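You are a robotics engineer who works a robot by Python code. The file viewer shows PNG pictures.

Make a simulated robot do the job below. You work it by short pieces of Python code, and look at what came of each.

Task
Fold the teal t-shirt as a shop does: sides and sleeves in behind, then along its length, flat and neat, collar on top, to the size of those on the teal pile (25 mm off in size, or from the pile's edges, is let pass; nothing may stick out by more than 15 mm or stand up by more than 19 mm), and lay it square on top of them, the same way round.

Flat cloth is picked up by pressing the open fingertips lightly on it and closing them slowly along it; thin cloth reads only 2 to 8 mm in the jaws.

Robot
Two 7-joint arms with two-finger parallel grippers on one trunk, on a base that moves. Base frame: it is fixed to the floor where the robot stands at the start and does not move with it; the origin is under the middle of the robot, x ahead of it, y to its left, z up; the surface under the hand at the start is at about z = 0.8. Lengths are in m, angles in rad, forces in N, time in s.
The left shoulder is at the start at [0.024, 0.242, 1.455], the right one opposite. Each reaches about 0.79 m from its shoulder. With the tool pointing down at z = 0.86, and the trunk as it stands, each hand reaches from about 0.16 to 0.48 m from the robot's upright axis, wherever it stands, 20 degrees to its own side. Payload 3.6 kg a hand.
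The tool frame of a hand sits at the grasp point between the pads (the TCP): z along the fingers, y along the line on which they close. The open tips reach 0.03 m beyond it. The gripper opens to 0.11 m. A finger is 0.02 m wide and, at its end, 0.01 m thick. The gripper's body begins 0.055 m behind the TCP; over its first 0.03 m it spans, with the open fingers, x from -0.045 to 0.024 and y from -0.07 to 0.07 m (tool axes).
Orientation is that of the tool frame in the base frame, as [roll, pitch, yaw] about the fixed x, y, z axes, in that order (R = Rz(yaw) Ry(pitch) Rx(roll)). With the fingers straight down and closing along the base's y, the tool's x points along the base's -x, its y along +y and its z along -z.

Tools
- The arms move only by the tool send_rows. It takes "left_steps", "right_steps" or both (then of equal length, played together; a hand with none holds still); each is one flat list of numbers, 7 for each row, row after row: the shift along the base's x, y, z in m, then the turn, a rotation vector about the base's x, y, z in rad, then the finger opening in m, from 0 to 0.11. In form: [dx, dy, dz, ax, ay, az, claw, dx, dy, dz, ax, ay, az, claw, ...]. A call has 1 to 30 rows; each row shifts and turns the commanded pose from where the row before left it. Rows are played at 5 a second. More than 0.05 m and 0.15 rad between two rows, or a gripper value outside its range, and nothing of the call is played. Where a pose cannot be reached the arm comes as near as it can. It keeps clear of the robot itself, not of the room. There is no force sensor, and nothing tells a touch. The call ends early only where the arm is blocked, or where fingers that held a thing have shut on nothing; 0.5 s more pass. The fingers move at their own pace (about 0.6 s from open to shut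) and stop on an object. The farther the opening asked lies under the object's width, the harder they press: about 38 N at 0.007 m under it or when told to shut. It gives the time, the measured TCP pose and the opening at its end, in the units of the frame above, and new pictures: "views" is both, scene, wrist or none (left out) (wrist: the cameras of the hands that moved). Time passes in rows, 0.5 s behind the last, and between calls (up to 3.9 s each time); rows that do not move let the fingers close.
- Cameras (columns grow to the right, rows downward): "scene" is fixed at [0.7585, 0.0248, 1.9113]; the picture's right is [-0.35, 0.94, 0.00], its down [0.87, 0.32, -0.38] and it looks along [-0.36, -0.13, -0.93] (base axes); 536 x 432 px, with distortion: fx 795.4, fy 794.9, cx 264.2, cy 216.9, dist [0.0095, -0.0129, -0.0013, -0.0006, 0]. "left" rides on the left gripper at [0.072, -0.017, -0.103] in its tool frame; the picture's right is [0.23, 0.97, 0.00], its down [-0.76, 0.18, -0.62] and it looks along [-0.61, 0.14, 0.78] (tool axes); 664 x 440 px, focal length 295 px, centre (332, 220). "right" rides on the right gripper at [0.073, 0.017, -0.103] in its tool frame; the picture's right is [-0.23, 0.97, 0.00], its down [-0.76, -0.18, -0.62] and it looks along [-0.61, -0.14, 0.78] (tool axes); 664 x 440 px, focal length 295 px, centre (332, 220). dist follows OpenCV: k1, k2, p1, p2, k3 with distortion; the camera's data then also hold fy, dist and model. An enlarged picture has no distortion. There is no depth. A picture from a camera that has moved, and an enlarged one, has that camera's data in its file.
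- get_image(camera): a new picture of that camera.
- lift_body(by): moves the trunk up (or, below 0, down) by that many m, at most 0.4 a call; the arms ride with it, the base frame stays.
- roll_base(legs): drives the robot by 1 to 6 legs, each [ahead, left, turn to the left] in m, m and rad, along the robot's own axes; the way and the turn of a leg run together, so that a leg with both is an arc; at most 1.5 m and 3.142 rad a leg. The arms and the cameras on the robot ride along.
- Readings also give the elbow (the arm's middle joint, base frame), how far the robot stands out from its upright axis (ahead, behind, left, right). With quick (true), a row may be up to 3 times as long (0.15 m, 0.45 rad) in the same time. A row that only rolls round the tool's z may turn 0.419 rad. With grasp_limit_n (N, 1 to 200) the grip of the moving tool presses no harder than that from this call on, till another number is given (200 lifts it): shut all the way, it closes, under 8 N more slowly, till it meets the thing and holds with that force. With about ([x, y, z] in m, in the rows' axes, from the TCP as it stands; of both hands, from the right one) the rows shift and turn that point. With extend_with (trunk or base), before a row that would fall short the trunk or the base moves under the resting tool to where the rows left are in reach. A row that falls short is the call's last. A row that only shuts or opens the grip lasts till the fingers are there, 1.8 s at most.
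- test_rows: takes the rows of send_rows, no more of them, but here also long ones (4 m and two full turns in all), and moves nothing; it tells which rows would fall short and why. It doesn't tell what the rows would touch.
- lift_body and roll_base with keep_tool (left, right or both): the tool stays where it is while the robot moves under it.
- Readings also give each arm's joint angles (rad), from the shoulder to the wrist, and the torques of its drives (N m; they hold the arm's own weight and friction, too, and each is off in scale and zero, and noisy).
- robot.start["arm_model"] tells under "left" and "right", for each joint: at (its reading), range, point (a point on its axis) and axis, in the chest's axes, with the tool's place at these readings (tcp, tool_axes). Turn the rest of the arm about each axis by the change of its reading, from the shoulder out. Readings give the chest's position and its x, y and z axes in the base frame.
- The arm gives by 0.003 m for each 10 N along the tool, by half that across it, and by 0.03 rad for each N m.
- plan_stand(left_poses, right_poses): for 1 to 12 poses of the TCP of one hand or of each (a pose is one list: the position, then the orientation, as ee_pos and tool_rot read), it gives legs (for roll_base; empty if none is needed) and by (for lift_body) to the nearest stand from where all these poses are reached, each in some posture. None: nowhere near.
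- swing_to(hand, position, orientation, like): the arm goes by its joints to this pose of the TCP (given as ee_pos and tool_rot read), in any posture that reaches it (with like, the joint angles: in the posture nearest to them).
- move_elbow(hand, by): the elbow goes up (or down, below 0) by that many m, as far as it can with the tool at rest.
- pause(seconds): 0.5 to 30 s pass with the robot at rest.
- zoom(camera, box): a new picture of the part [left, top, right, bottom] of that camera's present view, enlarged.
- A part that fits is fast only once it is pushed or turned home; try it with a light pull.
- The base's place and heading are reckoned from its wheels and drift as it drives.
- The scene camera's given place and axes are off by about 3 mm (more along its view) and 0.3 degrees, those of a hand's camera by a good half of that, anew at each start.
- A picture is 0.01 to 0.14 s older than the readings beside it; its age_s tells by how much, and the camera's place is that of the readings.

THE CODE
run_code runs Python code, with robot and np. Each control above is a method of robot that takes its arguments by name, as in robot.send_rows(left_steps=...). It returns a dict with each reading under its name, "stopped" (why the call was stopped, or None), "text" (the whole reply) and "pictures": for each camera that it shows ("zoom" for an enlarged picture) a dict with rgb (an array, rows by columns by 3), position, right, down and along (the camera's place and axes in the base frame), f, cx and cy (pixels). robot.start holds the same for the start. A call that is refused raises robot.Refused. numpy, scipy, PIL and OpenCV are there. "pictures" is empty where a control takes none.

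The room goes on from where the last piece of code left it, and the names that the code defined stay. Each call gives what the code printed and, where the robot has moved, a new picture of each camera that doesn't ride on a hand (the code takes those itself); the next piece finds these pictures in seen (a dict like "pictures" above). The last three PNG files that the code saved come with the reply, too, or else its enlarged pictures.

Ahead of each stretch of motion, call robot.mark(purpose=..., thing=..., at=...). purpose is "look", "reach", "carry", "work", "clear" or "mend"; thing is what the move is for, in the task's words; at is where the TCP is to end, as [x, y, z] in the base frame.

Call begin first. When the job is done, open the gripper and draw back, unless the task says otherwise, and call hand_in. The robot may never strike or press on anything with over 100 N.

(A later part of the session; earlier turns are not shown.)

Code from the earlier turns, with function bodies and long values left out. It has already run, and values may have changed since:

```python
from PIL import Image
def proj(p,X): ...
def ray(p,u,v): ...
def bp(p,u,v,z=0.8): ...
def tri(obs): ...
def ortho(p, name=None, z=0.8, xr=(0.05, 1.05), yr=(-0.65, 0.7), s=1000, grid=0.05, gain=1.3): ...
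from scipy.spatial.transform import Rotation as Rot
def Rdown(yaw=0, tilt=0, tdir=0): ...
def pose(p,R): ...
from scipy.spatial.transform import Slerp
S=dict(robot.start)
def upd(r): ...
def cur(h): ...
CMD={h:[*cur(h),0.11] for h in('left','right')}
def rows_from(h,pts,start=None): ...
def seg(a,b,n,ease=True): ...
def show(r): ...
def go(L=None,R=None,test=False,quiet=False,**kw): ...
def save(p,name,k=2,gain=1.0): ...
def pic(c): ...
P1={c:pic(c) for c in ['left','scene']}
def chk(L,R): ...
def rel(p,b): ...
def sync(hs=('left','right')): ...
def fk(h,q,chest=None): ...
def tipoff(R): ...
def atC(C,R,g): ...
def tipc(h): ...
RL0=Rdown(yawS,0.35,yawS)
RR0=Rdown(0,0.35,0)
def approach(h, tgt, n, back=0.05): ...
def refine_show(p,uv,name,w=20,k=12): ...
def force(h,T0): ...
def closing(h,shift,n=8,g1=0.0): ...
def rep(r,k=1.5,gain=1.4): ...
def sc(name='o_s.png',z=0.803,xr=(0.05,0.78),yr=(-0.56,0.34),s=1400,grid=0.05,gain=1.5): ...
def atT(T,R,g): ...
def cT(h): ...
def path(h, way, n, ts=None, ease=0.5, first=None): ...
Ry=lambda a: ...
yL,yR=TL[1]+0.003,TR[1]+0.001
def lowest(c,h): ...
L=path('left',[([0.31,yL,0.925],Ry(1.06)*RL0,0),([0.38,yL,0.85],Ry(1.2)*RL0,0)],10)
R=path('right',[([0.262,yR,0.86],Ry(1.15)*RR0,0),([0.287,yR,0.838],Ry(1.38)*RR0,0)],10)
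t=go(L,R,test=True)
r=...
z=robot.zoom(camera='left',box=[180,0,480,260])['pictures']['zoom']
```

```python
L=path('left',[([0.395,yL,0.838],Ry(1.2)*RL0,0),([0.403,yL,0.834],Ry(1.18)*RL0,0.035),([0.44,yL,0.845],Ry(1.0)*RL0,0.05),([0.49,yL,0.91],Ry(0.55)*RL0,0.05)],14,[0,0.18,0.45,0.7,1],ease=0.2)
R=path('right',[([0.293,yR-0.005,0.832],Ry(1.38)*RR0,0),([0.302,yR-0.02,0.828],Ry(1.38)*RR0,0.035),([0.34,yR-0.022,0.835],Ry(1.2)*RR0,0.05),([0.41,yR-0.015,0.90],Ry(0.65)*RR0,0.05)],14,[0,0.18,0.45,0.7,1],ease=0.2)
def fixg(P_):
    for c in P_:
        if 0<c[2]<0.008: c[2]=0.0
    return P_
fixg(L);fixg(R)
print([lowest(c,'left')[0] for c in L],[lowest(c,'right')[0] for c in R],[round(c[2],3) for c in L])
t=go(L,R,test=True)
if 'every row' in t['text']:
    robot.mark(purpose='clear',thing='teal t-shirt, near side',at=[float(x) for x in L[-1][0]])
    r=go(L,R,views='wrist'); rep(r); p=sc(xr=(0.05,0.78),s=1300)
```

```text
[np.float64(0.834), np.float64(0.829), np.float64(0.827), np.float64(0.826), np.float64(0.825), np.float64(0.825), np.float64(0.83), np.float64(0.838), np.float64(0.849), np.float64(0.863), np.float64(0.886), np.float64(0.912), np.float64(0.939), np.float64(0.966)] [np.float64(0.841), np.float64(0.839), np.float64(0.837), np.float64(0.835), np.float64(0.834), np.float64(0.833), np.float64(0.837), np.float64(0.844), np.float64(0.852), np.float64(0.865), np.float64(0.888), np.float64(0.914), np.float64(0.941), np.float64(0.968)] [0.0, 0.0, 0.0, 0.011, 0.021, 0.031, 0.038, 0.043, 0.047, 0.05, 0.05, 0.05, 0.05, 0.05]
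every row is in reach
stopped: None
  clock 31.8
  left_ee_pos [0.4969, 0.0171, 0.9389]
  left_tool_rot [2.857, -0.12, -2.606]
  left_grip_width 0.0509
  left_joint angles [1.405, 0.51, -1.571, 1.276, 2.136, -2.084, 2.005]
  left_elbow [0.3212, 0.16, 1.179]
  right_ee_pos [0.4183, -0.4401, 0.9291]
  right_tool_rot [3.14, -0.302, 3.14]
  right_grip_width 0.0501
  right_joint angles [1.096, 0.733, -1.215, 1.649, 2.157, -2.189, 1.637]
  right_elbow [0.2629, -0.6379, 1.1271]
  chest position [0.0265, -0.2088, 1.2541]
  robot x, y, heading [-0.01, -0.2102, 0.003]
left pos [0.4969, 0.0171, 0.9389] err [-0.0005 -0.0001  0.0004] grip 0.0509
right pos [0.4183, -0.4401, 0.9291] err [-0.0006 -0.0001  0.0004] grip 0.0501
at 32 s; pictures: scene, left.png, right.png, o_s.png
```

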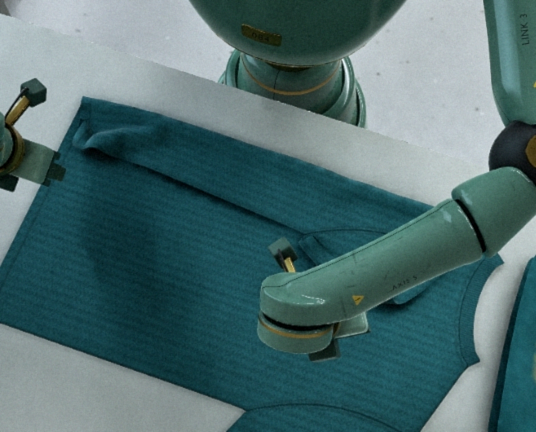

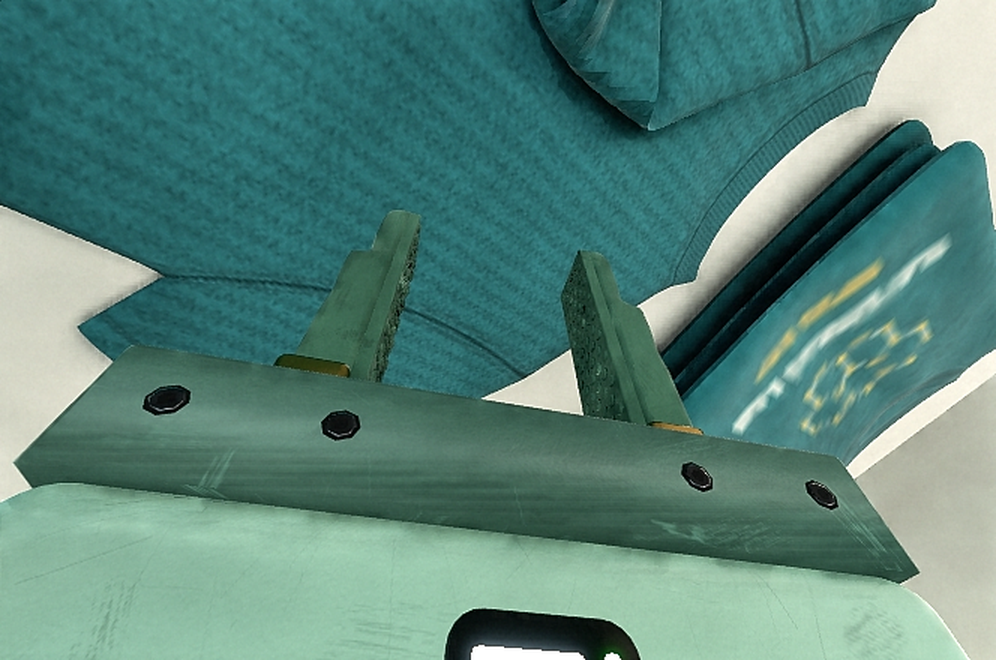

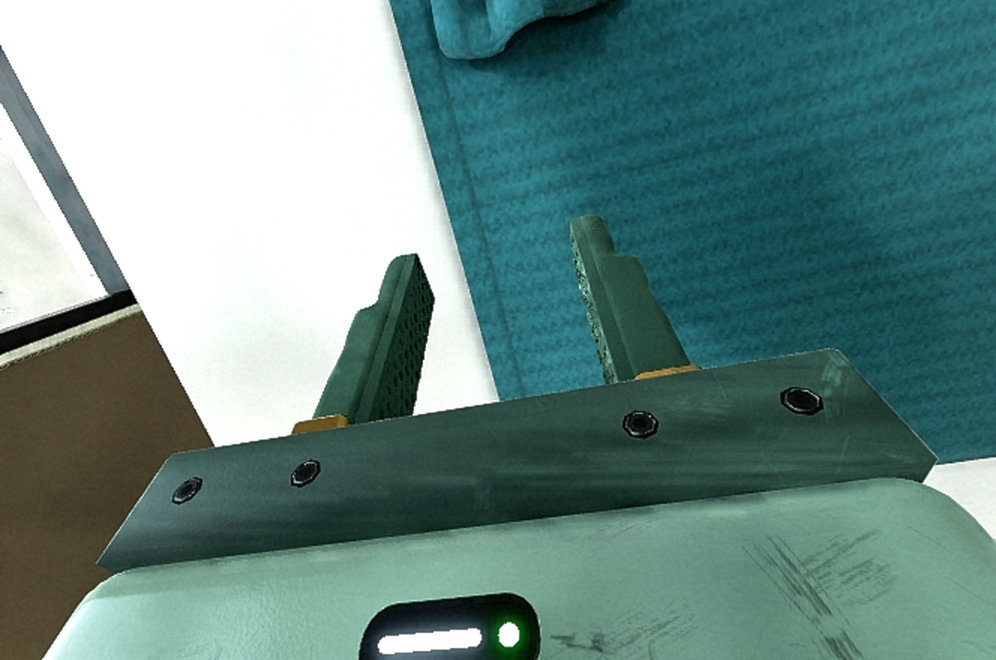

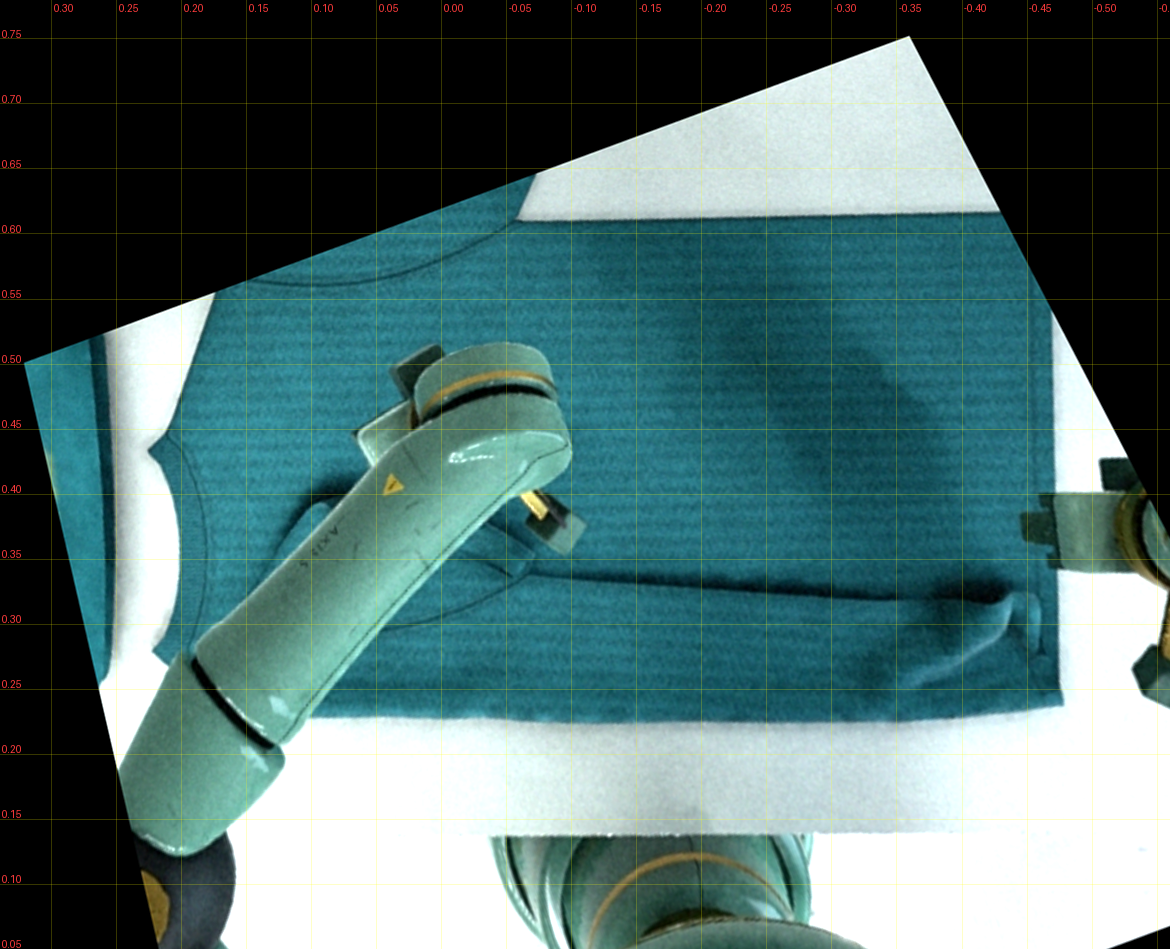

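```python
z=robot.zoom(camera='scene',box=[55,85,195,195])['pictures']['zoom']; save(z,'z1.png',1.6,1.9)
z=robot.zoom(camera='scene',box=[280,190,480,330])['pictures']['zoom']; save(z,'z2.png',1.6,1.7)
z=robot.zoom(camera='left',box=[320,0,560,140])['pictures']['zoom']; save(z,'z3.png',1.6,1.7)
PL5=r['pictures']['left']
```

```text
at 32 s; pictures: z1.png, z2.png, z3.png
```

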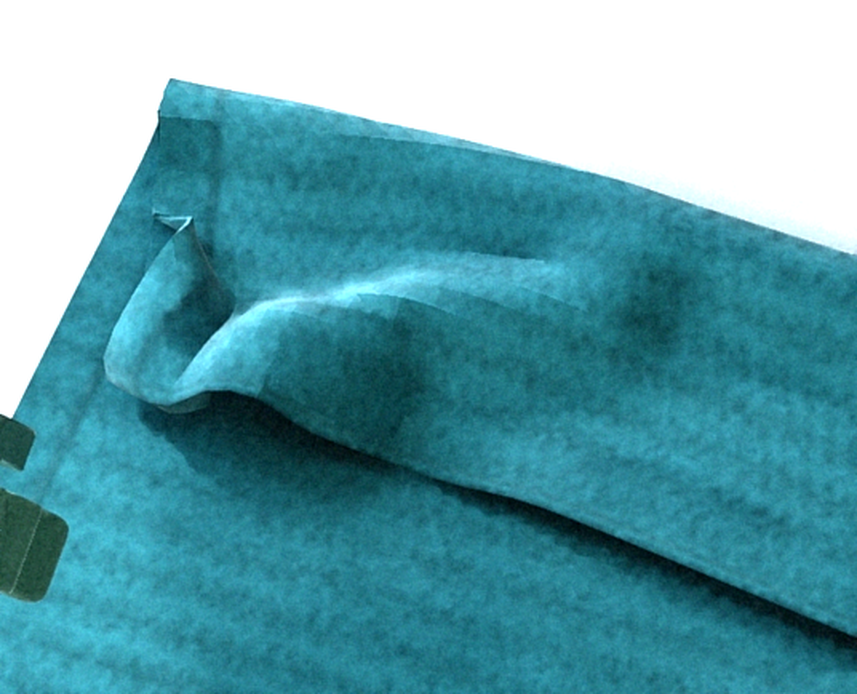

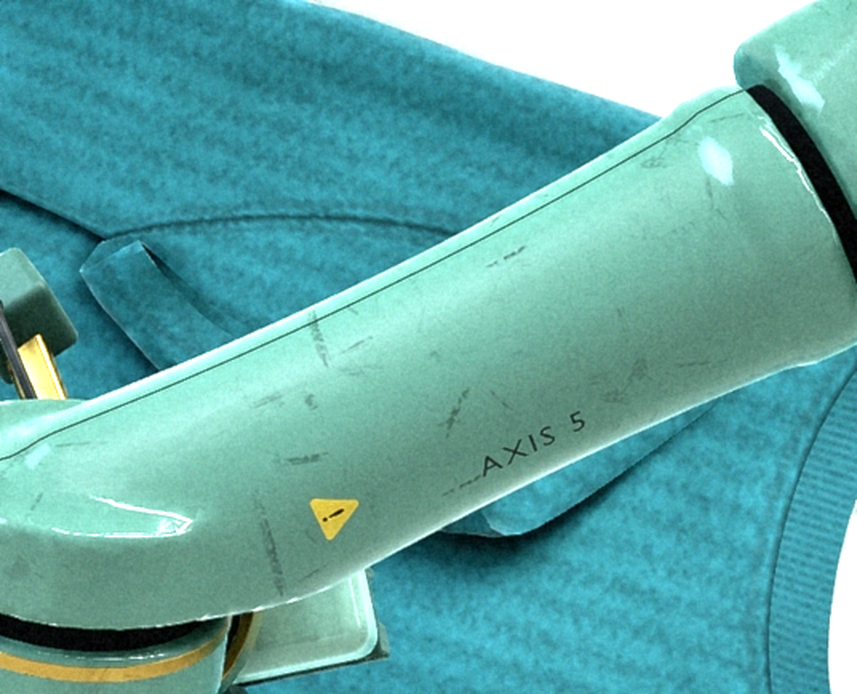

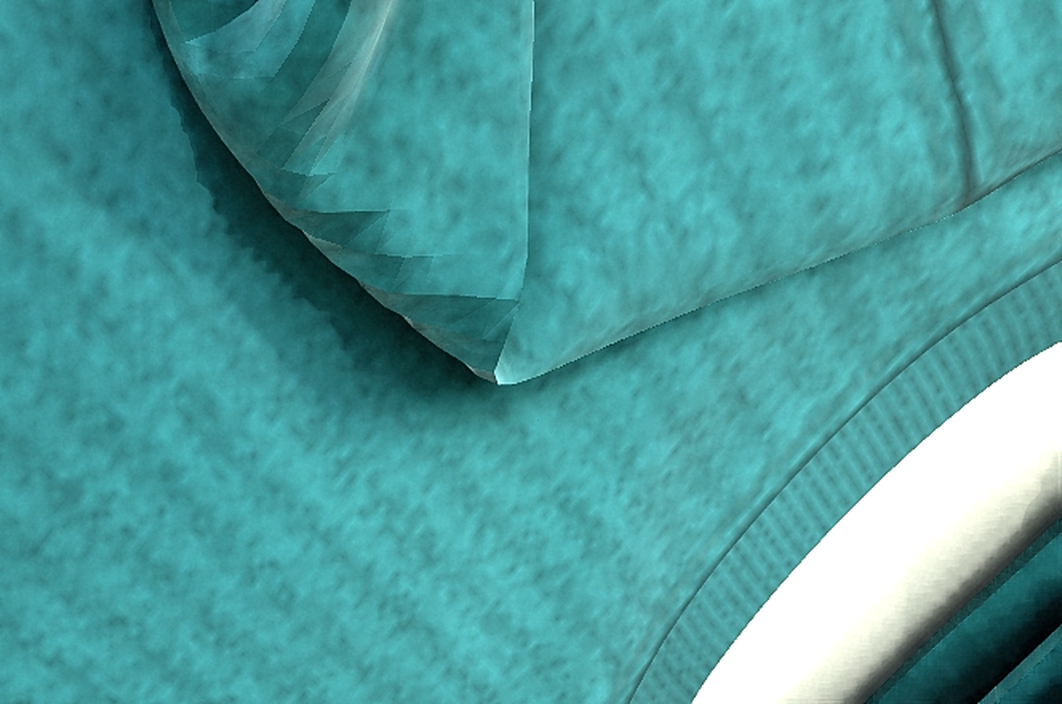

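```python
L=path('left',[([0.37,0.02,0.885],Rdown(0,0),0.05)],6)
R=path('right',[([0.30,-0.425,0.875],Rdown(-0.6,0),0.05)],6)
t=go(L,R,test=True)
if 'every row' in t['text']:
    robot.mark(purpose='mend',thing='teal t-shirt, pleats at near sleeve and hem corner',at=[float(x) for x in L[-1][0]])
    r=go(L,R,views='wrist'); rep(r,gain=1.6); P6=r['pictures']; P6['scene']=sc(xr=(0.15,0.55),s=1500)
```

```text
every row is in reach
stopped: None
  clock 33.5
  left_ee_pos [0.3693, 0.0197, 0.9161]
  left_tool_rot [-3.14, 0.002, 3.138]
  left_grip_width 0.0509
  left_joint angles [1.147, 0.937, -1.459, 2.075, 1.688, -1.74, 1.674]
  left_elbow [0.2261, 0.268, 1.153]
  right_ee_pos [0.2984, -0.425, 0.9056]
  right_tool_rot [-3.142, 0.0, 2.539]
  right_grip_width 0.0501
  right_joint angles [0.836, 0.972, -1.265, 2.304, 1.59, -1.908, 2.48]
  right_elbow [0.188, -0.6921, 1.113]
  chest position [0.026, -0.2089, 1.2548]
  robot x, y, heading [-0.01, -0.2102, 0.003]
left pos [0.3693, 0.0197, 0.9161] err [-0.0007 -0.0003  0.0011] grip 0.0509
right pos [0.2984, -0.425, 0.9056] err [-0.0016  0.      0.0006] grip 0.0501
at 33 s; pictures: scene, left.png, right.png, o_s.png
```

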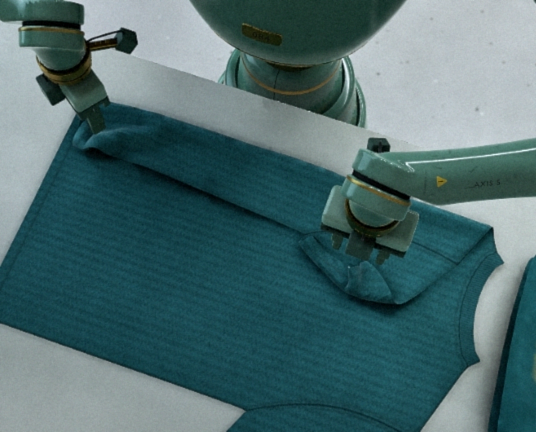

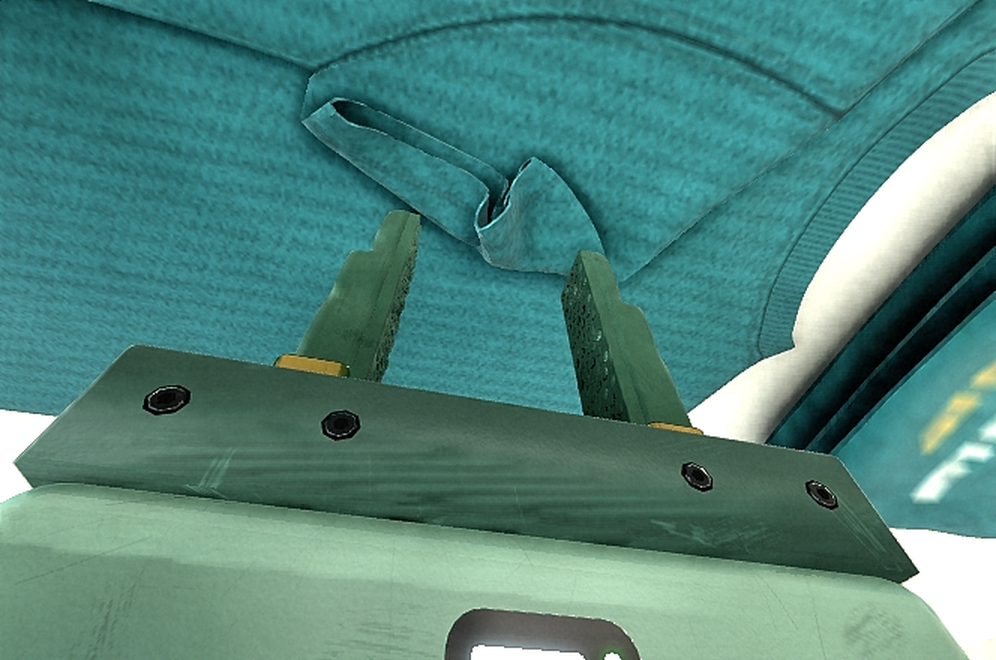

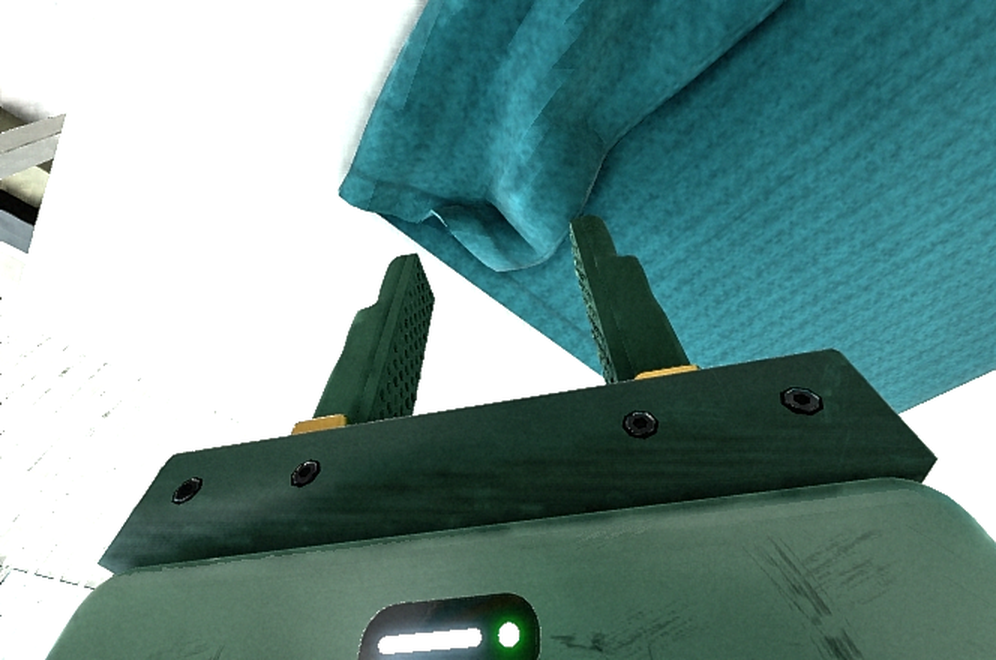

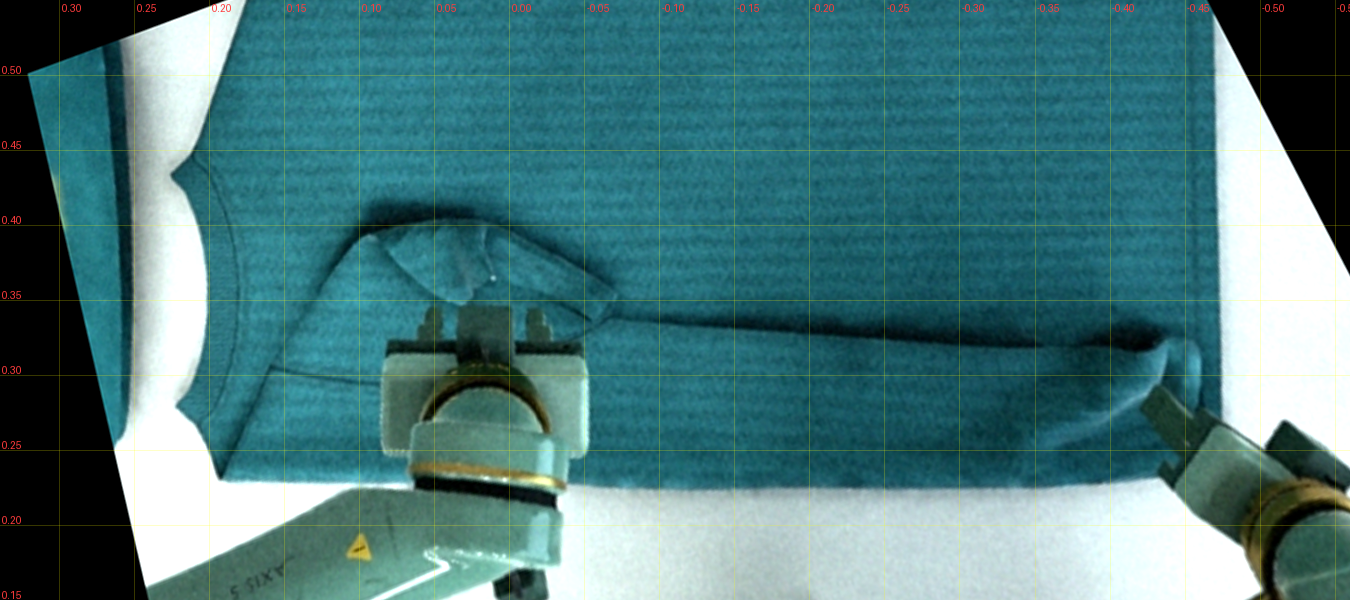

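```python
def zm(c,box,name,k=1.5,gain=1.7):
    z=robot.zoom(camera=c,box=box)['pictures']['zoom']; save(z,name,k,gain); z['k']=k; return z
ZS=zm('scene',[290,220,420,320],'z1.png',1.6)
ZL=zm('left',[180,40,440,212],'z2.png',1.5)
ZR=zm('right',[200,20,440,200],'z3.png',1.5,2.0)
ZS2=robot.zoom(camera='scene',box=[55,85,195,195])['pictures']['zoom']; ZS2['k']=1.6
def o(z,u,v): return (z,u/z['k'],v/z['k'])
print(tri([o(ZS2,155,214),(P6['right'],430/1.5,211/1.5)]))
print(tri([o(ZS2,190,219),(P6['right'],443/1.5,222/1.5)]))
```

```text
(array([ 0.28245911, -0.45524779,  0.81754339]), [array([5.1, 2.3]), array([-2. ,  2.7])])
(array([ 0.28654459, -0.44441563,  0.83252973]), [array([-4.6, -2.6]), array([ 1.9, -2.5])])
at 33 s; pictures: z1.png, z2.png, z3.png
```

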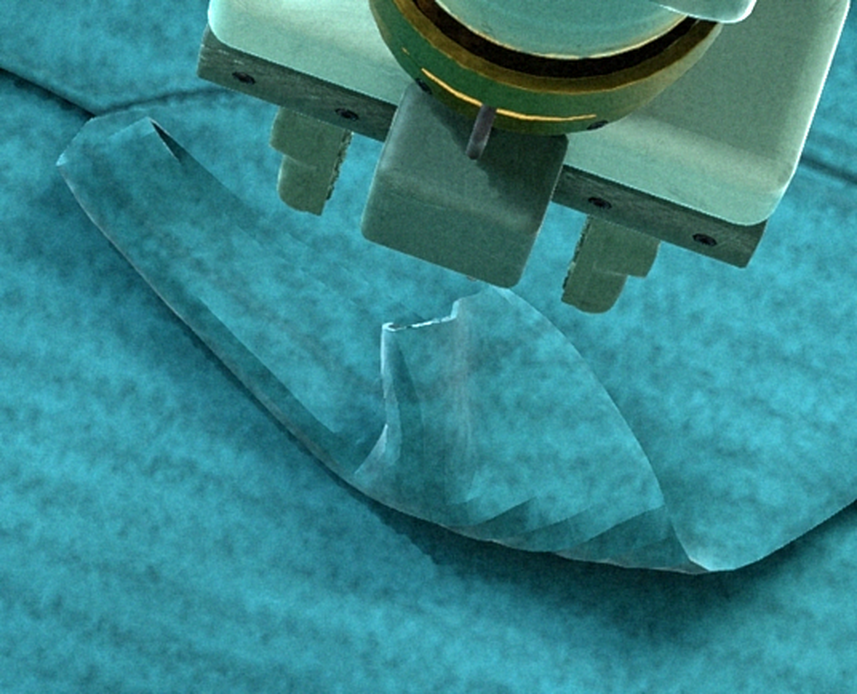

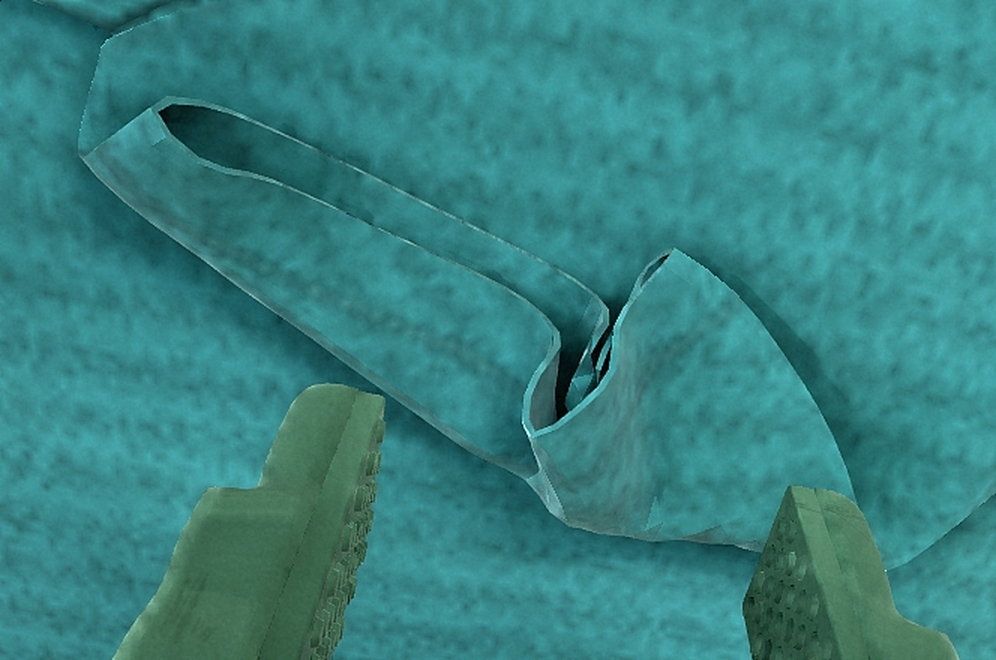

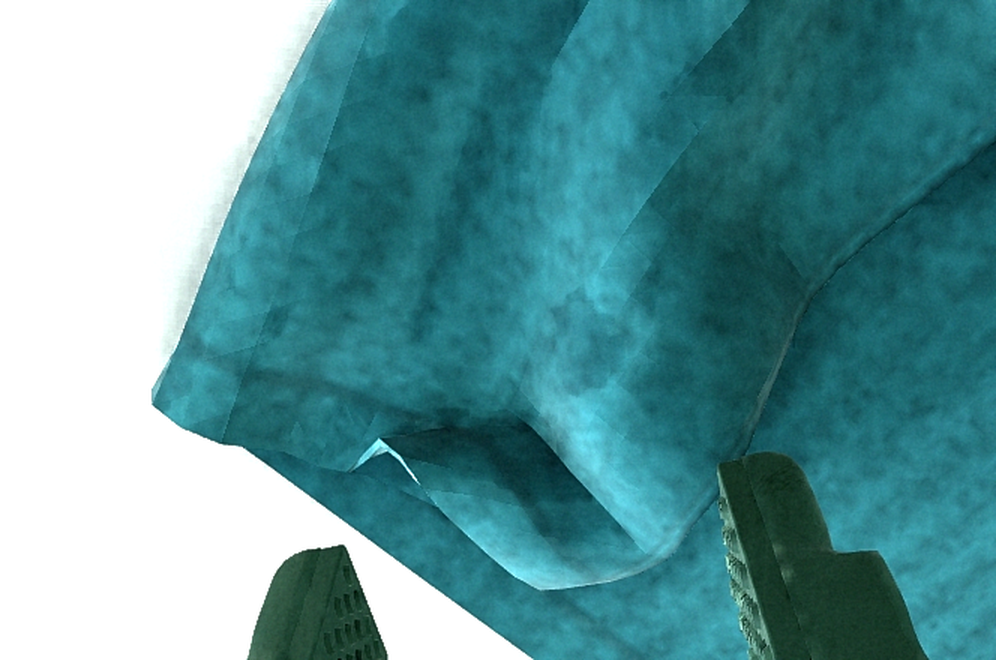

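```python
def T(*obs):
    X,e=tri([o(*a) for a in obs]); return X.round(4).tolist(),[x.tolist() for x in e]
print('sleeve corner',T((ZS,152,118),(ZL,160,102)))
print('underarm bend',T((ZS,58,164),(ZL,80,155)))
print('armpit',T((ZS,92,118),(ZL,105,38)))
print('pleat top',T((ZS,386,326),(ZL,533,435)))
print('tip',T((ZS,478,283),(ZL,675,248)))
print('top bend',T((ZS,705,572),(ZL,888,570)))
print('hem: tail kink',T((ZS2,190,219),(ZR,381,440)))
print('hem: corner',T((ZS2,106,370),(ZR,541,588)))
print('hem: valley',T((ZS2,232,315),(ZR,525,420)))
print('hem: valley end',T((ZS2,175,400),(ZR,655,555)))
print('hem: fold corner',T((ZS2,171,79),(ZR,152,395)))
```

```text
sleeve corner ([0.3467, -0.0514, 0.8313], [[0.8, 0.4], [-1.6, -0.8]])
underarm bend ([0.3604, -0.0677, 0.8208], [[1.7, 1.3], [-3.4, -1.7]])
armpit ([0.3442, -0.0654, 0.8125], [[0.6, 0.3], [-1.3, -0.7]])
pleat top ([0.3801, 0.0128, 0.8471], [[2.9, 0.5], [-4.1, -0.5]])
tip ([0.3537, 0.0298, 0.8204], [[7.4, 0.5], [-10.0, -0.3]])
top bend ([0.4025, 0.0917, 0.8267], [[-2.8, 0.0], [3.3, -0.1]])
hem: tail kink ([0.2819, -0.4485, 0.8216], [[-3.2, -1.8], [3.0, -4.2]])
hem: corner ([0.3261, -0.4531, 0.8165], [[-5.4, -3.0], [4.7, -6.0]])
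hem: valley ([0.3004, -0.4301, 0.8143], [[-4.1, -1.6], [3.1, -5.3]])
hem: valley end ([0.3325, -0.4285, 0.8277], [[-5.6, -2.4], [4.7, -6.8]])
hem: fold corner ([0.2471, -0.469, 0.8232], [[-1.4, -1.2], [1.7, -1.7]])
at 33 s; pictures: none, as the robot has not moved
```

```python
D0=Rdown(0,0); RRm=Rdown(0.2,0); ey=RRm.as_matrix()[:,1]
outer=np.array([0.309,-0.430,0]); inner=outer+0.065*ey
def rr(g,z): 
    c=inner-0.5*g*ey; return ([c[0],c[1],z],RRm,g)
L=path('left',[([0.325,0.008,0.845],D0,0.04),([0.328,0.008,0.8155],D0,0.04),([0.40,0.004,0.815],Rdown(0,-0.1),0.062),([0.475,0.0,0.815],Rdown(0,-0.2),0.095),([0.50,0.0,0.86],Rdown(0,-0.05),0.09)],22,[0,0.2,0.36,0.61,0.86,1],ease=0.1)
R=path('right',[(rr(0.065,0.85)[0],Rdown(0.05,0),0.065),rr(0.065,0.809),rr(0.072,0.807),rr(0.11,0.807),rr(0.11,0.86)],22,[0,0.24,0.45,0.52,0.84,1],ease=0.1)
t=go(L,R,test=True)
print(np.abs(np.array(rows_from('right',R)).reshape(-1,7)).max(0))
if 'every row' in t['text']:
    robot.mark(purpose='mend',thing='teal t-shirt, pleats at near sleeve and hem corner',at=[float(x) for x in L[-1][0]])
    r=go(L,R,views='wrist'); rep(r,gain=1.6); P7=r['pictures']; P7['scene']=sc(xr=(0.15,0.65),s=1500)
```

```text
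every row is in reach
[7.37864663e-04 7.00290530e-03 1.89057562e-02 2.93457960e-18
 1.06042888e-17 1.22800839e-01 1.10000000e-01]
stopped: None
  clock 38.8
  left_ee_pos [0.501, -0.0, 0.8899]
  left_tool_rot [3.142, -0.051, -3.14]
  left_grip_width 0.0898
  left_joint angles [1.21, 0.59, -1.41, 1.395, 1.787, -1.737, 1.33]
  left_elbow [0.2932, 0.184, 1.1369]
  right_ee_pos [0.3054, -0.4202, 0.8901]
  right_tool_rot [-3.14, 0.002, -2.939]
  right_grip_width 0.1086
  right_joint angles [0.834, 0.941, -1.293, 2.25, 1.539, -1.869, 1.646]
  right_elbow [0.1919, -0.6858, 1.1061]
  chest position [0.0262, -0.2091, 1.2548]
  robot x, y, heading [-0.0101, -0.2102, 0.003]
left pos [0.501, -0.0, 0.8899] err [-0.0005 -0.     -0.0001] grip 0.0898
right pos [0.3054, -0.4202, 0.8901] err [-0.0016 -0.      0.0001] grip 0.1086
at 39 s; pictures: scene, left.png, right.png, o_s.png
```

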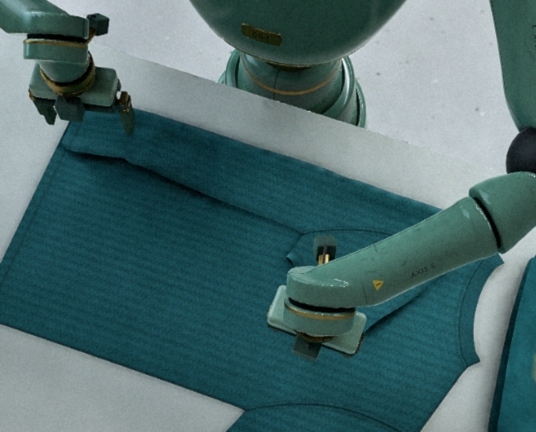

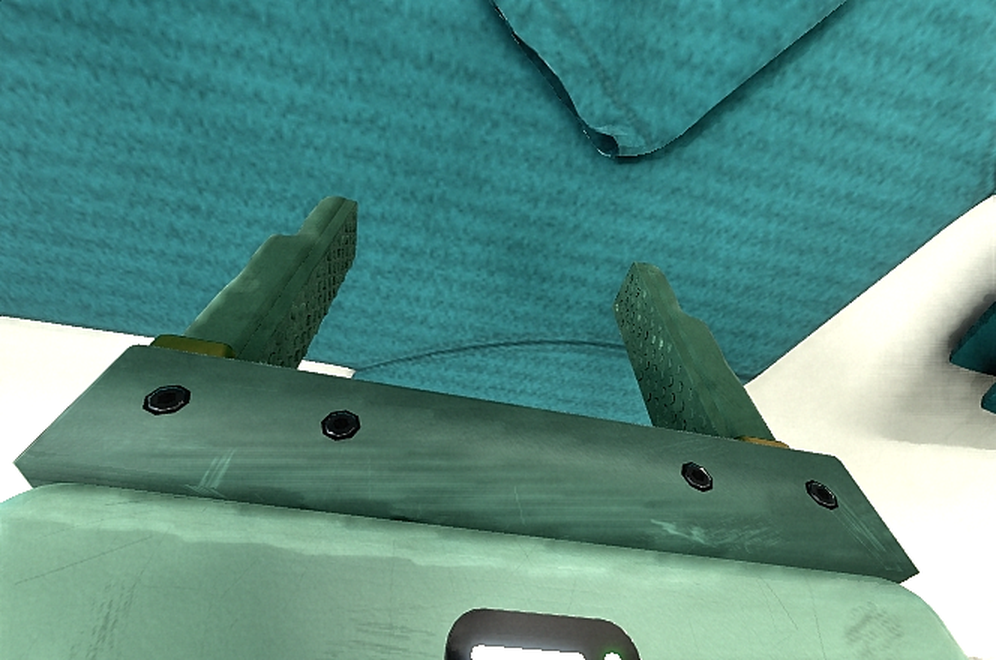

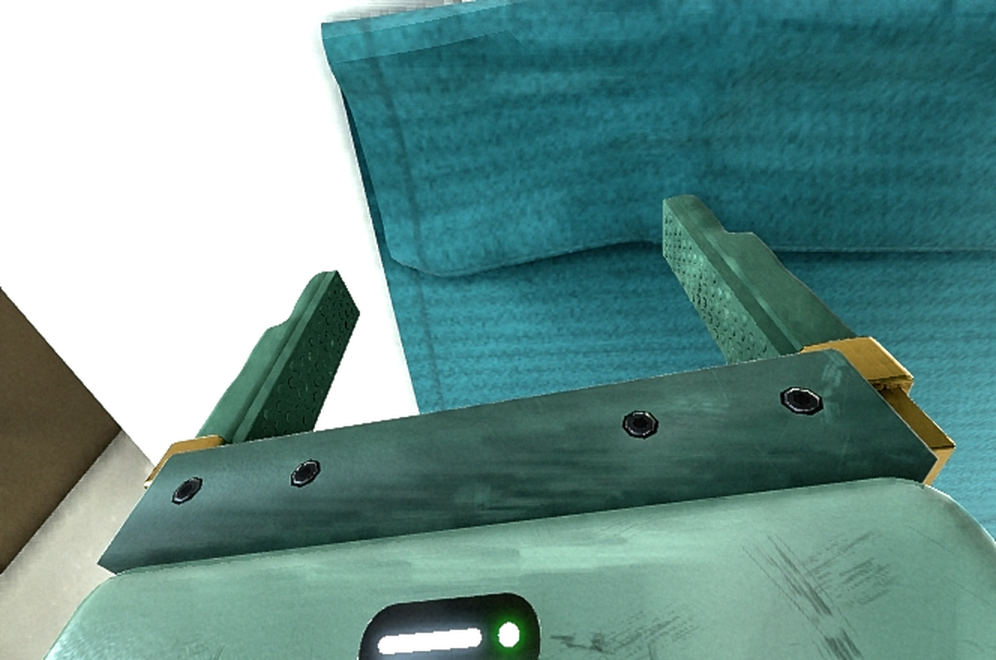

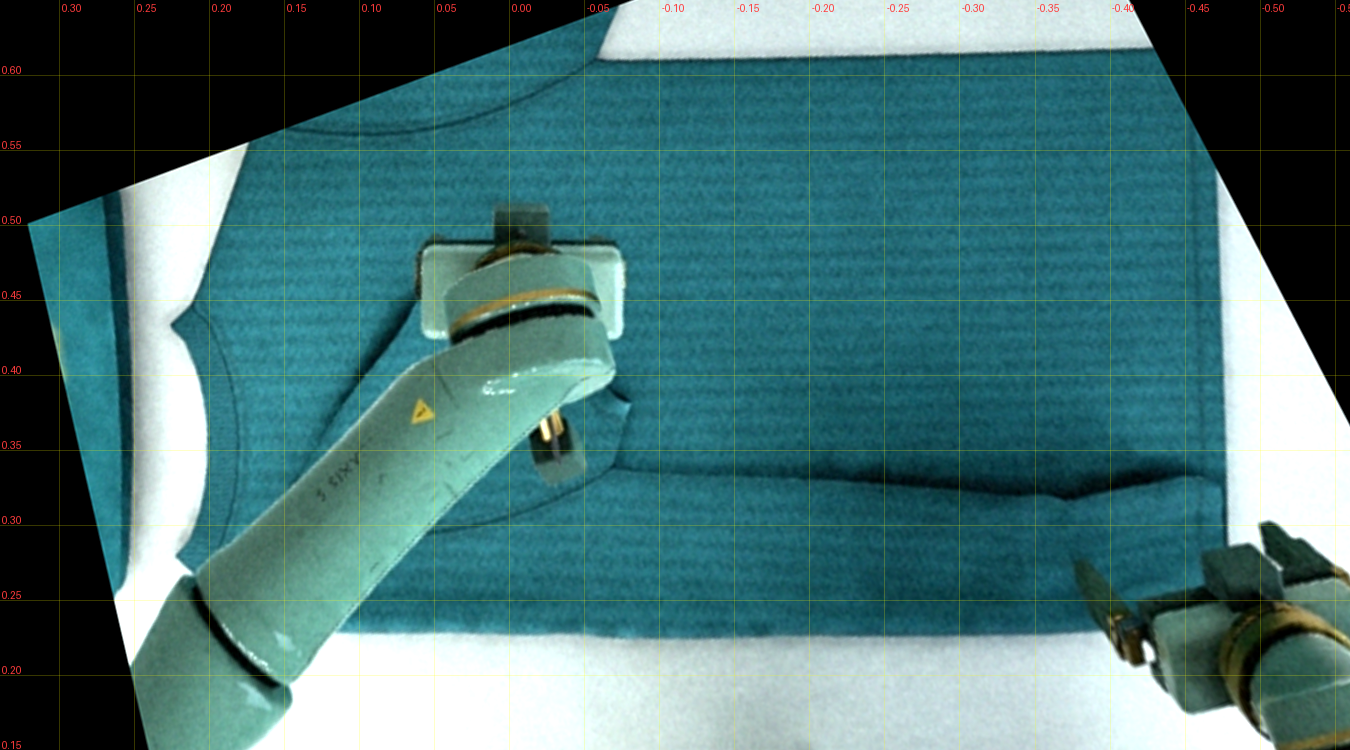

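```python
ps=P7['scene']
def onplane(p,u,v,y):
    d=ray(p,u,v); return p['position']+d*(y-p['position'][1])/d[1]
z=zm('scene',[180,0,420,140],'z1.png',1.6,1.6)
print('plate',onplane(ps,261,35,-0.209))
for zz in(0.9,1.0,1.05,1.1): print(zz,bp(ps,283,67,zz), bp(P1['scene'],440,27,zz+0.1))
yF=-np.arctan2(0.54,0.84)
CLf=np.array([0.716,0.025]); CRf=np.array([0.607,-0.428])
for tl in(0.5,0.6,0.75):
    for dx in (0,-0.03):
        L=[atC([CLf[0]+dx,CLf[1],0.80],Rdown(yF,tl,yF),0.05)]; R=[atC([*CRf,0.80],Rdown(0,tl-0.2,0),0.05)]
        print(tl,dx,lowest(L[0],'left')); go(L,R,test=True)
```

```text
plate [ 0.13891999 -0.209       0.96994388]
0.9 [ 0.13464405 -0.17597151  0.9       ] [0.06153637 0.02403635 1.        ]
1.0 [ 0.19633256 -0.1561187   1.        ] [0.13801652 0.02412014 1.1       ]
1.05 [ 0.22717682 -0.14619229  1.05      ] [0.1762566  0.02416204 1.15      ]
1.1 [ 0.25802108 -0.13626588  1.1       ] [0.21449667 0.02420394 1.2       ]
0.5 0 (np.float64(0.868), np.float64(0.857), np.float64(0.938))
left hand would fall short: row 1 (row 1: the arm is stretched; short by 0.051 m and 0.175 rad; the last pose is in reach with the trunk moved by -0.15 m; with extend_with the robot looks for a place from which the rows are in reach)
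0.5 -0.03 (np.float64(0.868), np.float64(0.857), np.float64(0.938))
left hand would fall short: row 1 (row 1: the arm is stretched; short by 0.016 m and 0.07 rad; the last pose is in reach with the trunk moved by -0.1 m; with extend_with the robot looks for a place from which the rows are in reach)
0.6 0 (np.float64(0.862), np.float64(0.845), np.float64(0.927))
left hand would fall short: row 1 (row 1: the arm is stretched; short by 0.037 m and 0.14 rad; the last pose is in reach with the trunk moved by -0.15 m; with extend_with the robot looks for a place from which the rows are in reach)
0.6 -0.03 (np.float64(0.862), np.float64(0.845), np.float64(0.927))
left hand would fall short: row 1 (row 1: the arm is stretched; short by 0.005 m and 0.017 rad; the last pose is in reach with the trunk moved by -0.1 m; with extend_with the robot looks for a place from which the rows are in reach)
0.75 0 (np.float64(0.853), np.float64(0.825), np.float64(0.908))
left hand would fall short: row 1 (row 1: the arm is stretched; short by 0.023 m and 0.105 rad; the last pose is in reach with the trunk moved by -0.1 m; with extend_with the robot looks for a place from which the rows are in reach)
0.75 -0.03 (np.float64(0.853), np.float64(0.825), np.float64(0.908))
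every row is in reach
at 39 s; pictures: scene, z1.png
```

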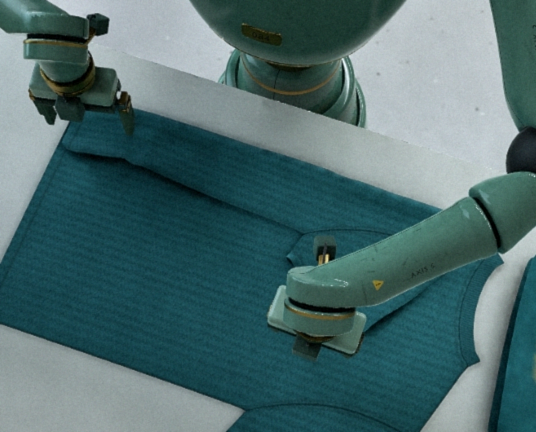

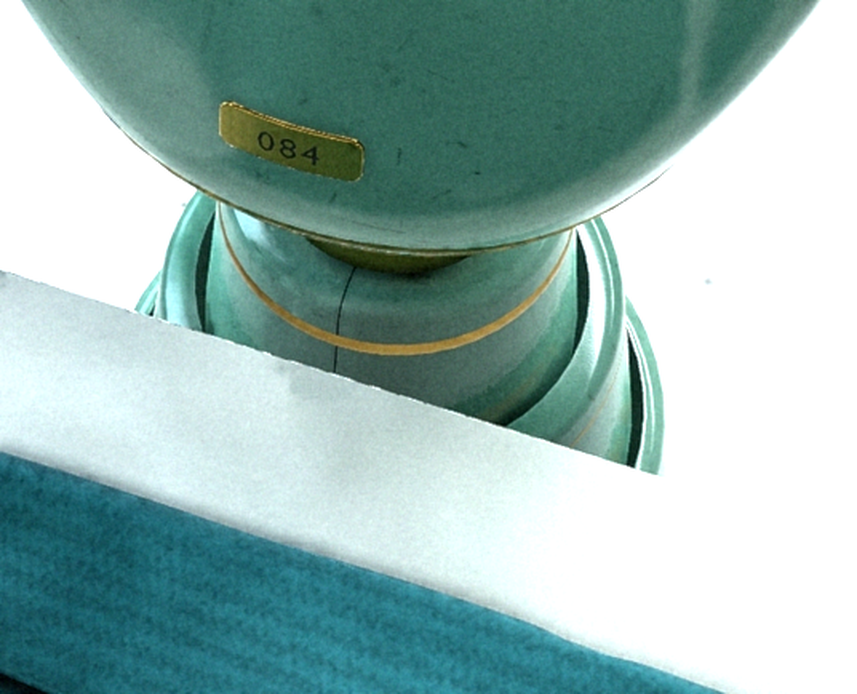

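```python
robot.mark(purpose='reach',thing='teal t-shirt, far sleeve and hem corner',at=[0.70,0.03,0.85])
r=upd(robot.roll_base(legs=[[0.035,0,0]])); show(r); sync()
yF=-0.42
RLf=Rdown(yF,0.68,yF); RRf=Rdown(0,0.3,0)
CLf=np.array([0.709,0.026]); CRf=np.array([0.599,-0.430])
print(lowest(atC([*CLf,0.80],RLf,0.045),'left'))
go([atC([*CLf,0.80],RLf,0.045)],[atC([*CRf,0.80],RRf,0.045)],test=True)
def arc(h,tgt,n,up=0.04):
    a=CMD[h]; sl=Slerp([0,1],Rot.concatenate([a[1],tgt[1]])); c=a[0]*0.25+tgt[0]*0.75; c[2]=max(a[0][2],tgt[0][2])+up; o=[]
    for i in range(1,n+1):
        t=i/n; t=0.5*t+0.5*t*t*(3-2*t)
        o.append([(1-t)**2*a[0]+2*t*(1-t)*c+t*t*tgt[0],sl(t),a[2]+(tgt[2]-a[2])*min(1,t*1.3)])
    return o
L=arc('left',atC([CLf[0]-0.005,CLf[1],0.825],RLf,0.045),9,0.0); R=arc('right',atC([*CRf,0.825],RRf,0.045),9,0.0)
t=go(L,R,test=True); print(np.abs(np.array(rows_from('right',R)).reshape(-1,7)).max(0),np.abs(np.array(rows_from('left',L)).reshape(-1,7)).max(0))
```

```text
stopped: None
  clock 40.0
  left_ee_pos [0.5356, -0.0002, 0.8903]
  left_tool_rot [3.142, -0.051, -3.14]
  left_grip_width 0.0898
  left_joint angles [1.21, 0.59, -1.41, 1.395, 1.787, -1.737, 1.33]
  left_elbow [0.329, 0.184, 1.1368]
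  right_ee_pos [0.3404, -0.4202, 0.8903]
  right_tool_rot [-3.14, 0.003, -2.939]
  right_grip_width 0.1086
  right_joint angles [0.834, 0.941, -1.293, 2.25, 1.539, -1.869, 1.646]
  right_elbow [0.2269, -0.686, 1.1059]
  chest position [0.0607, -0.2089, 1.2548]
  robot x, y, heading [0.0277, -0.2088, 0.006]
(np.float64(0.857), np.float64(0.834), np.float64(0.917))
every row is in reach
every row is in reach
[0.04003574 0.00151318 0.00628988 0.00438628 0.04098455 0.02782805
 0.10385665] [0.0244388  0.00474357 0.00666337 0.02113001 0.09979043 0.05575256
 0.08574691]
at 40 s; pictures: scene
```

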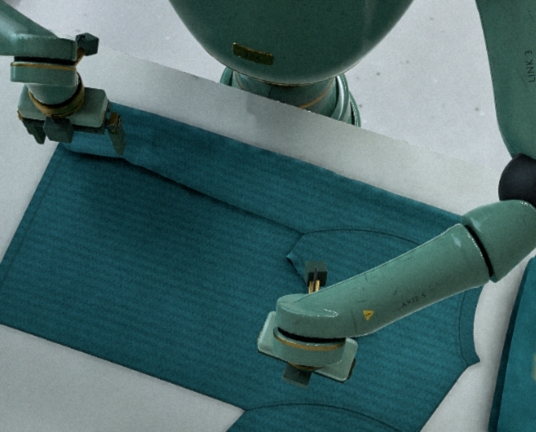

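```python
r=go(L,R,views='wrist'); P8=r['pictures']; 
save(P8['left'],'left.png',1.5,1.5); save(P8['right'],'right.png',1.5,1.5)
a=ortho(P8['left'],'t1.png',z=0.803,xr=(0.55,0.8),yr=(-0.12,0.18),s=2200,grid=0.02); b=ortho(P8['right'],'t2.png',z=0.803,xr=(0.45,0.7),yr=(-0.55,-0.25),s=2200,grid=0.02)
def hcat(names,out):
    ims=[Image.open(n) for n in names]; W=sum(i.width for i in ims); H=max(i.height for i in ims); c=Image.new('RGB',(W,H)); x=0
    for i in ims: c.paste(i,(x,0)); x+=i.width
    c.save(out)
hcat(['t1.png','t2.png'],'both.png')
import os; os.remove('t1.png'); os.remove('t2.png')
T0={h:np.array(S[h+'_joint torques']) for h in('left','right')}
```

```text
stopped: None
  clock 42.4
  left_ee_pos [0.6944, 0.0315, 0.8544]
  left_tool_rot [-3.138, 0.679, 2.724]
  left_grip_width 0.0448
  left_joint angles [1.038, 0.48, -1.164, 0.899, 1.328, -0.723, 0.101]
  left_elbow [0.32, 0.154, 1.0931]
  right_ee_pos [0.5997, -0.4302, 0.8562]
  right_tool_rot [3.14, 0.299, 3.142]
  right_grip_width 0.0446
  right_joint angles [0.972, 0.545, -1.124, 1.319, 1.23, -1.466, 1.138]
  right_elbow [0.306, -0.589, 1.0841]
  chest position [0.0613, -0.2085, 1.2547]
  robot x, y, heading [0.0276, -0.2089, 0.006]
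at 42 s; pictures: scene, left.png, right.png, both.png
```

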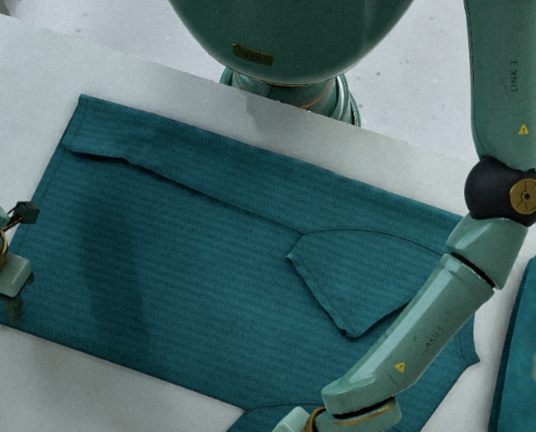

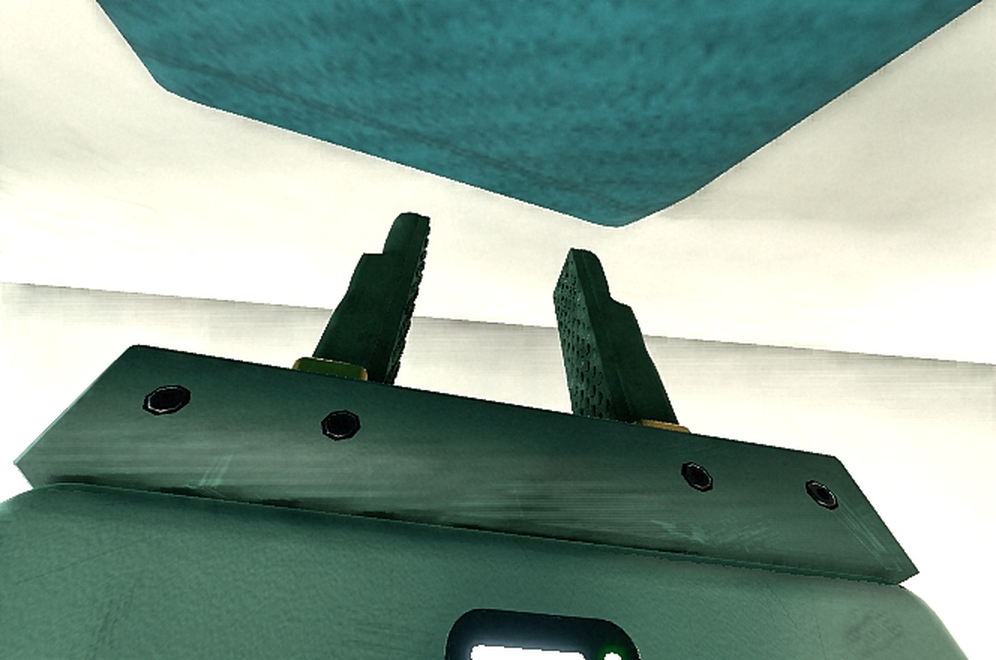

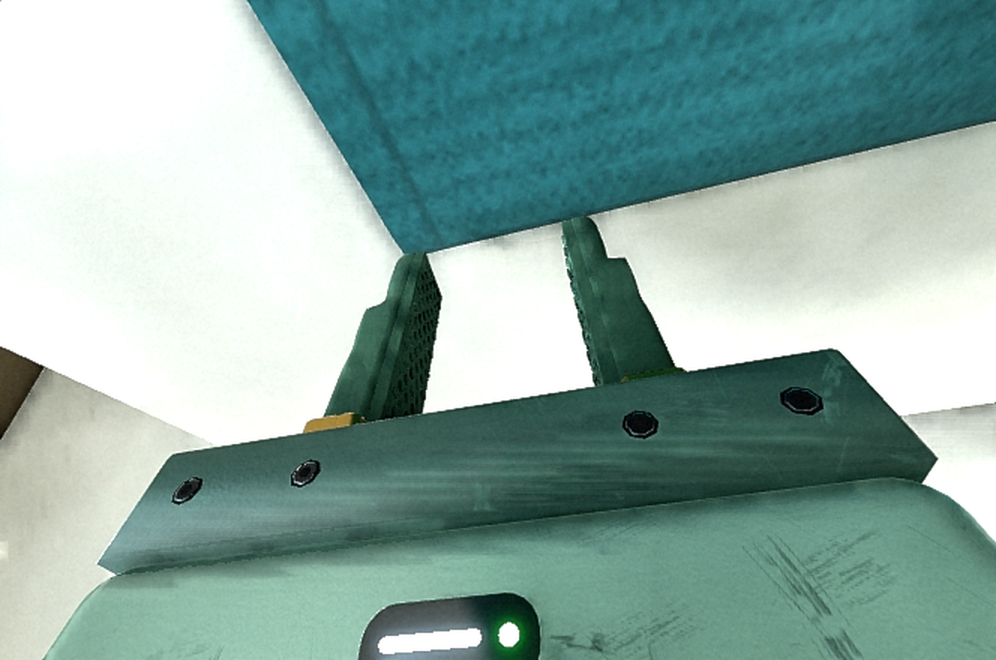

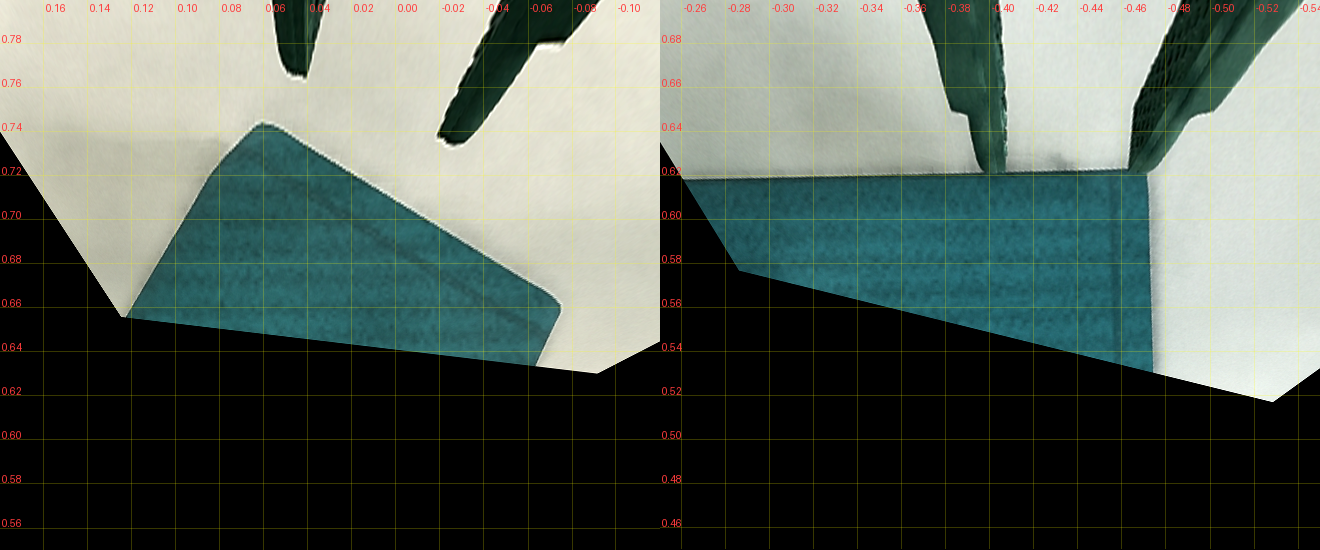

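```python
CLf=np.array([0.706,0.026]); CRf=np.array([0.603,-0.4345])
L=seg(CMD['left'],atC([*CLf,0.800],RLf,0.045),4); R=seg(CMD['right'],atC([*CRf,0.801],RRf,0.045),4)
robot.mark(purpose='reach',thing='teal t-shirt, far sleeve and hem corner',at=[float(x) for x in L[-1][0]])
r=go(L,R,views='wrist',quiet=True); rep(r)
for h in('left','right'): print(force(h,T0))
```

```text
left pos [0.6958, 0.0309, 0.8316] err [-0.0001  0.0004  0.002 ] grip 0.0446
right pos [0.6037, -0.4339, 0.8354] err [0.     0.0006 0.0028] grip 0.0446
[-1.  -0.2  4.7]
[-3.9  0.1  7.3]
at 44 s; pictures: scene, left.png, right.png
```

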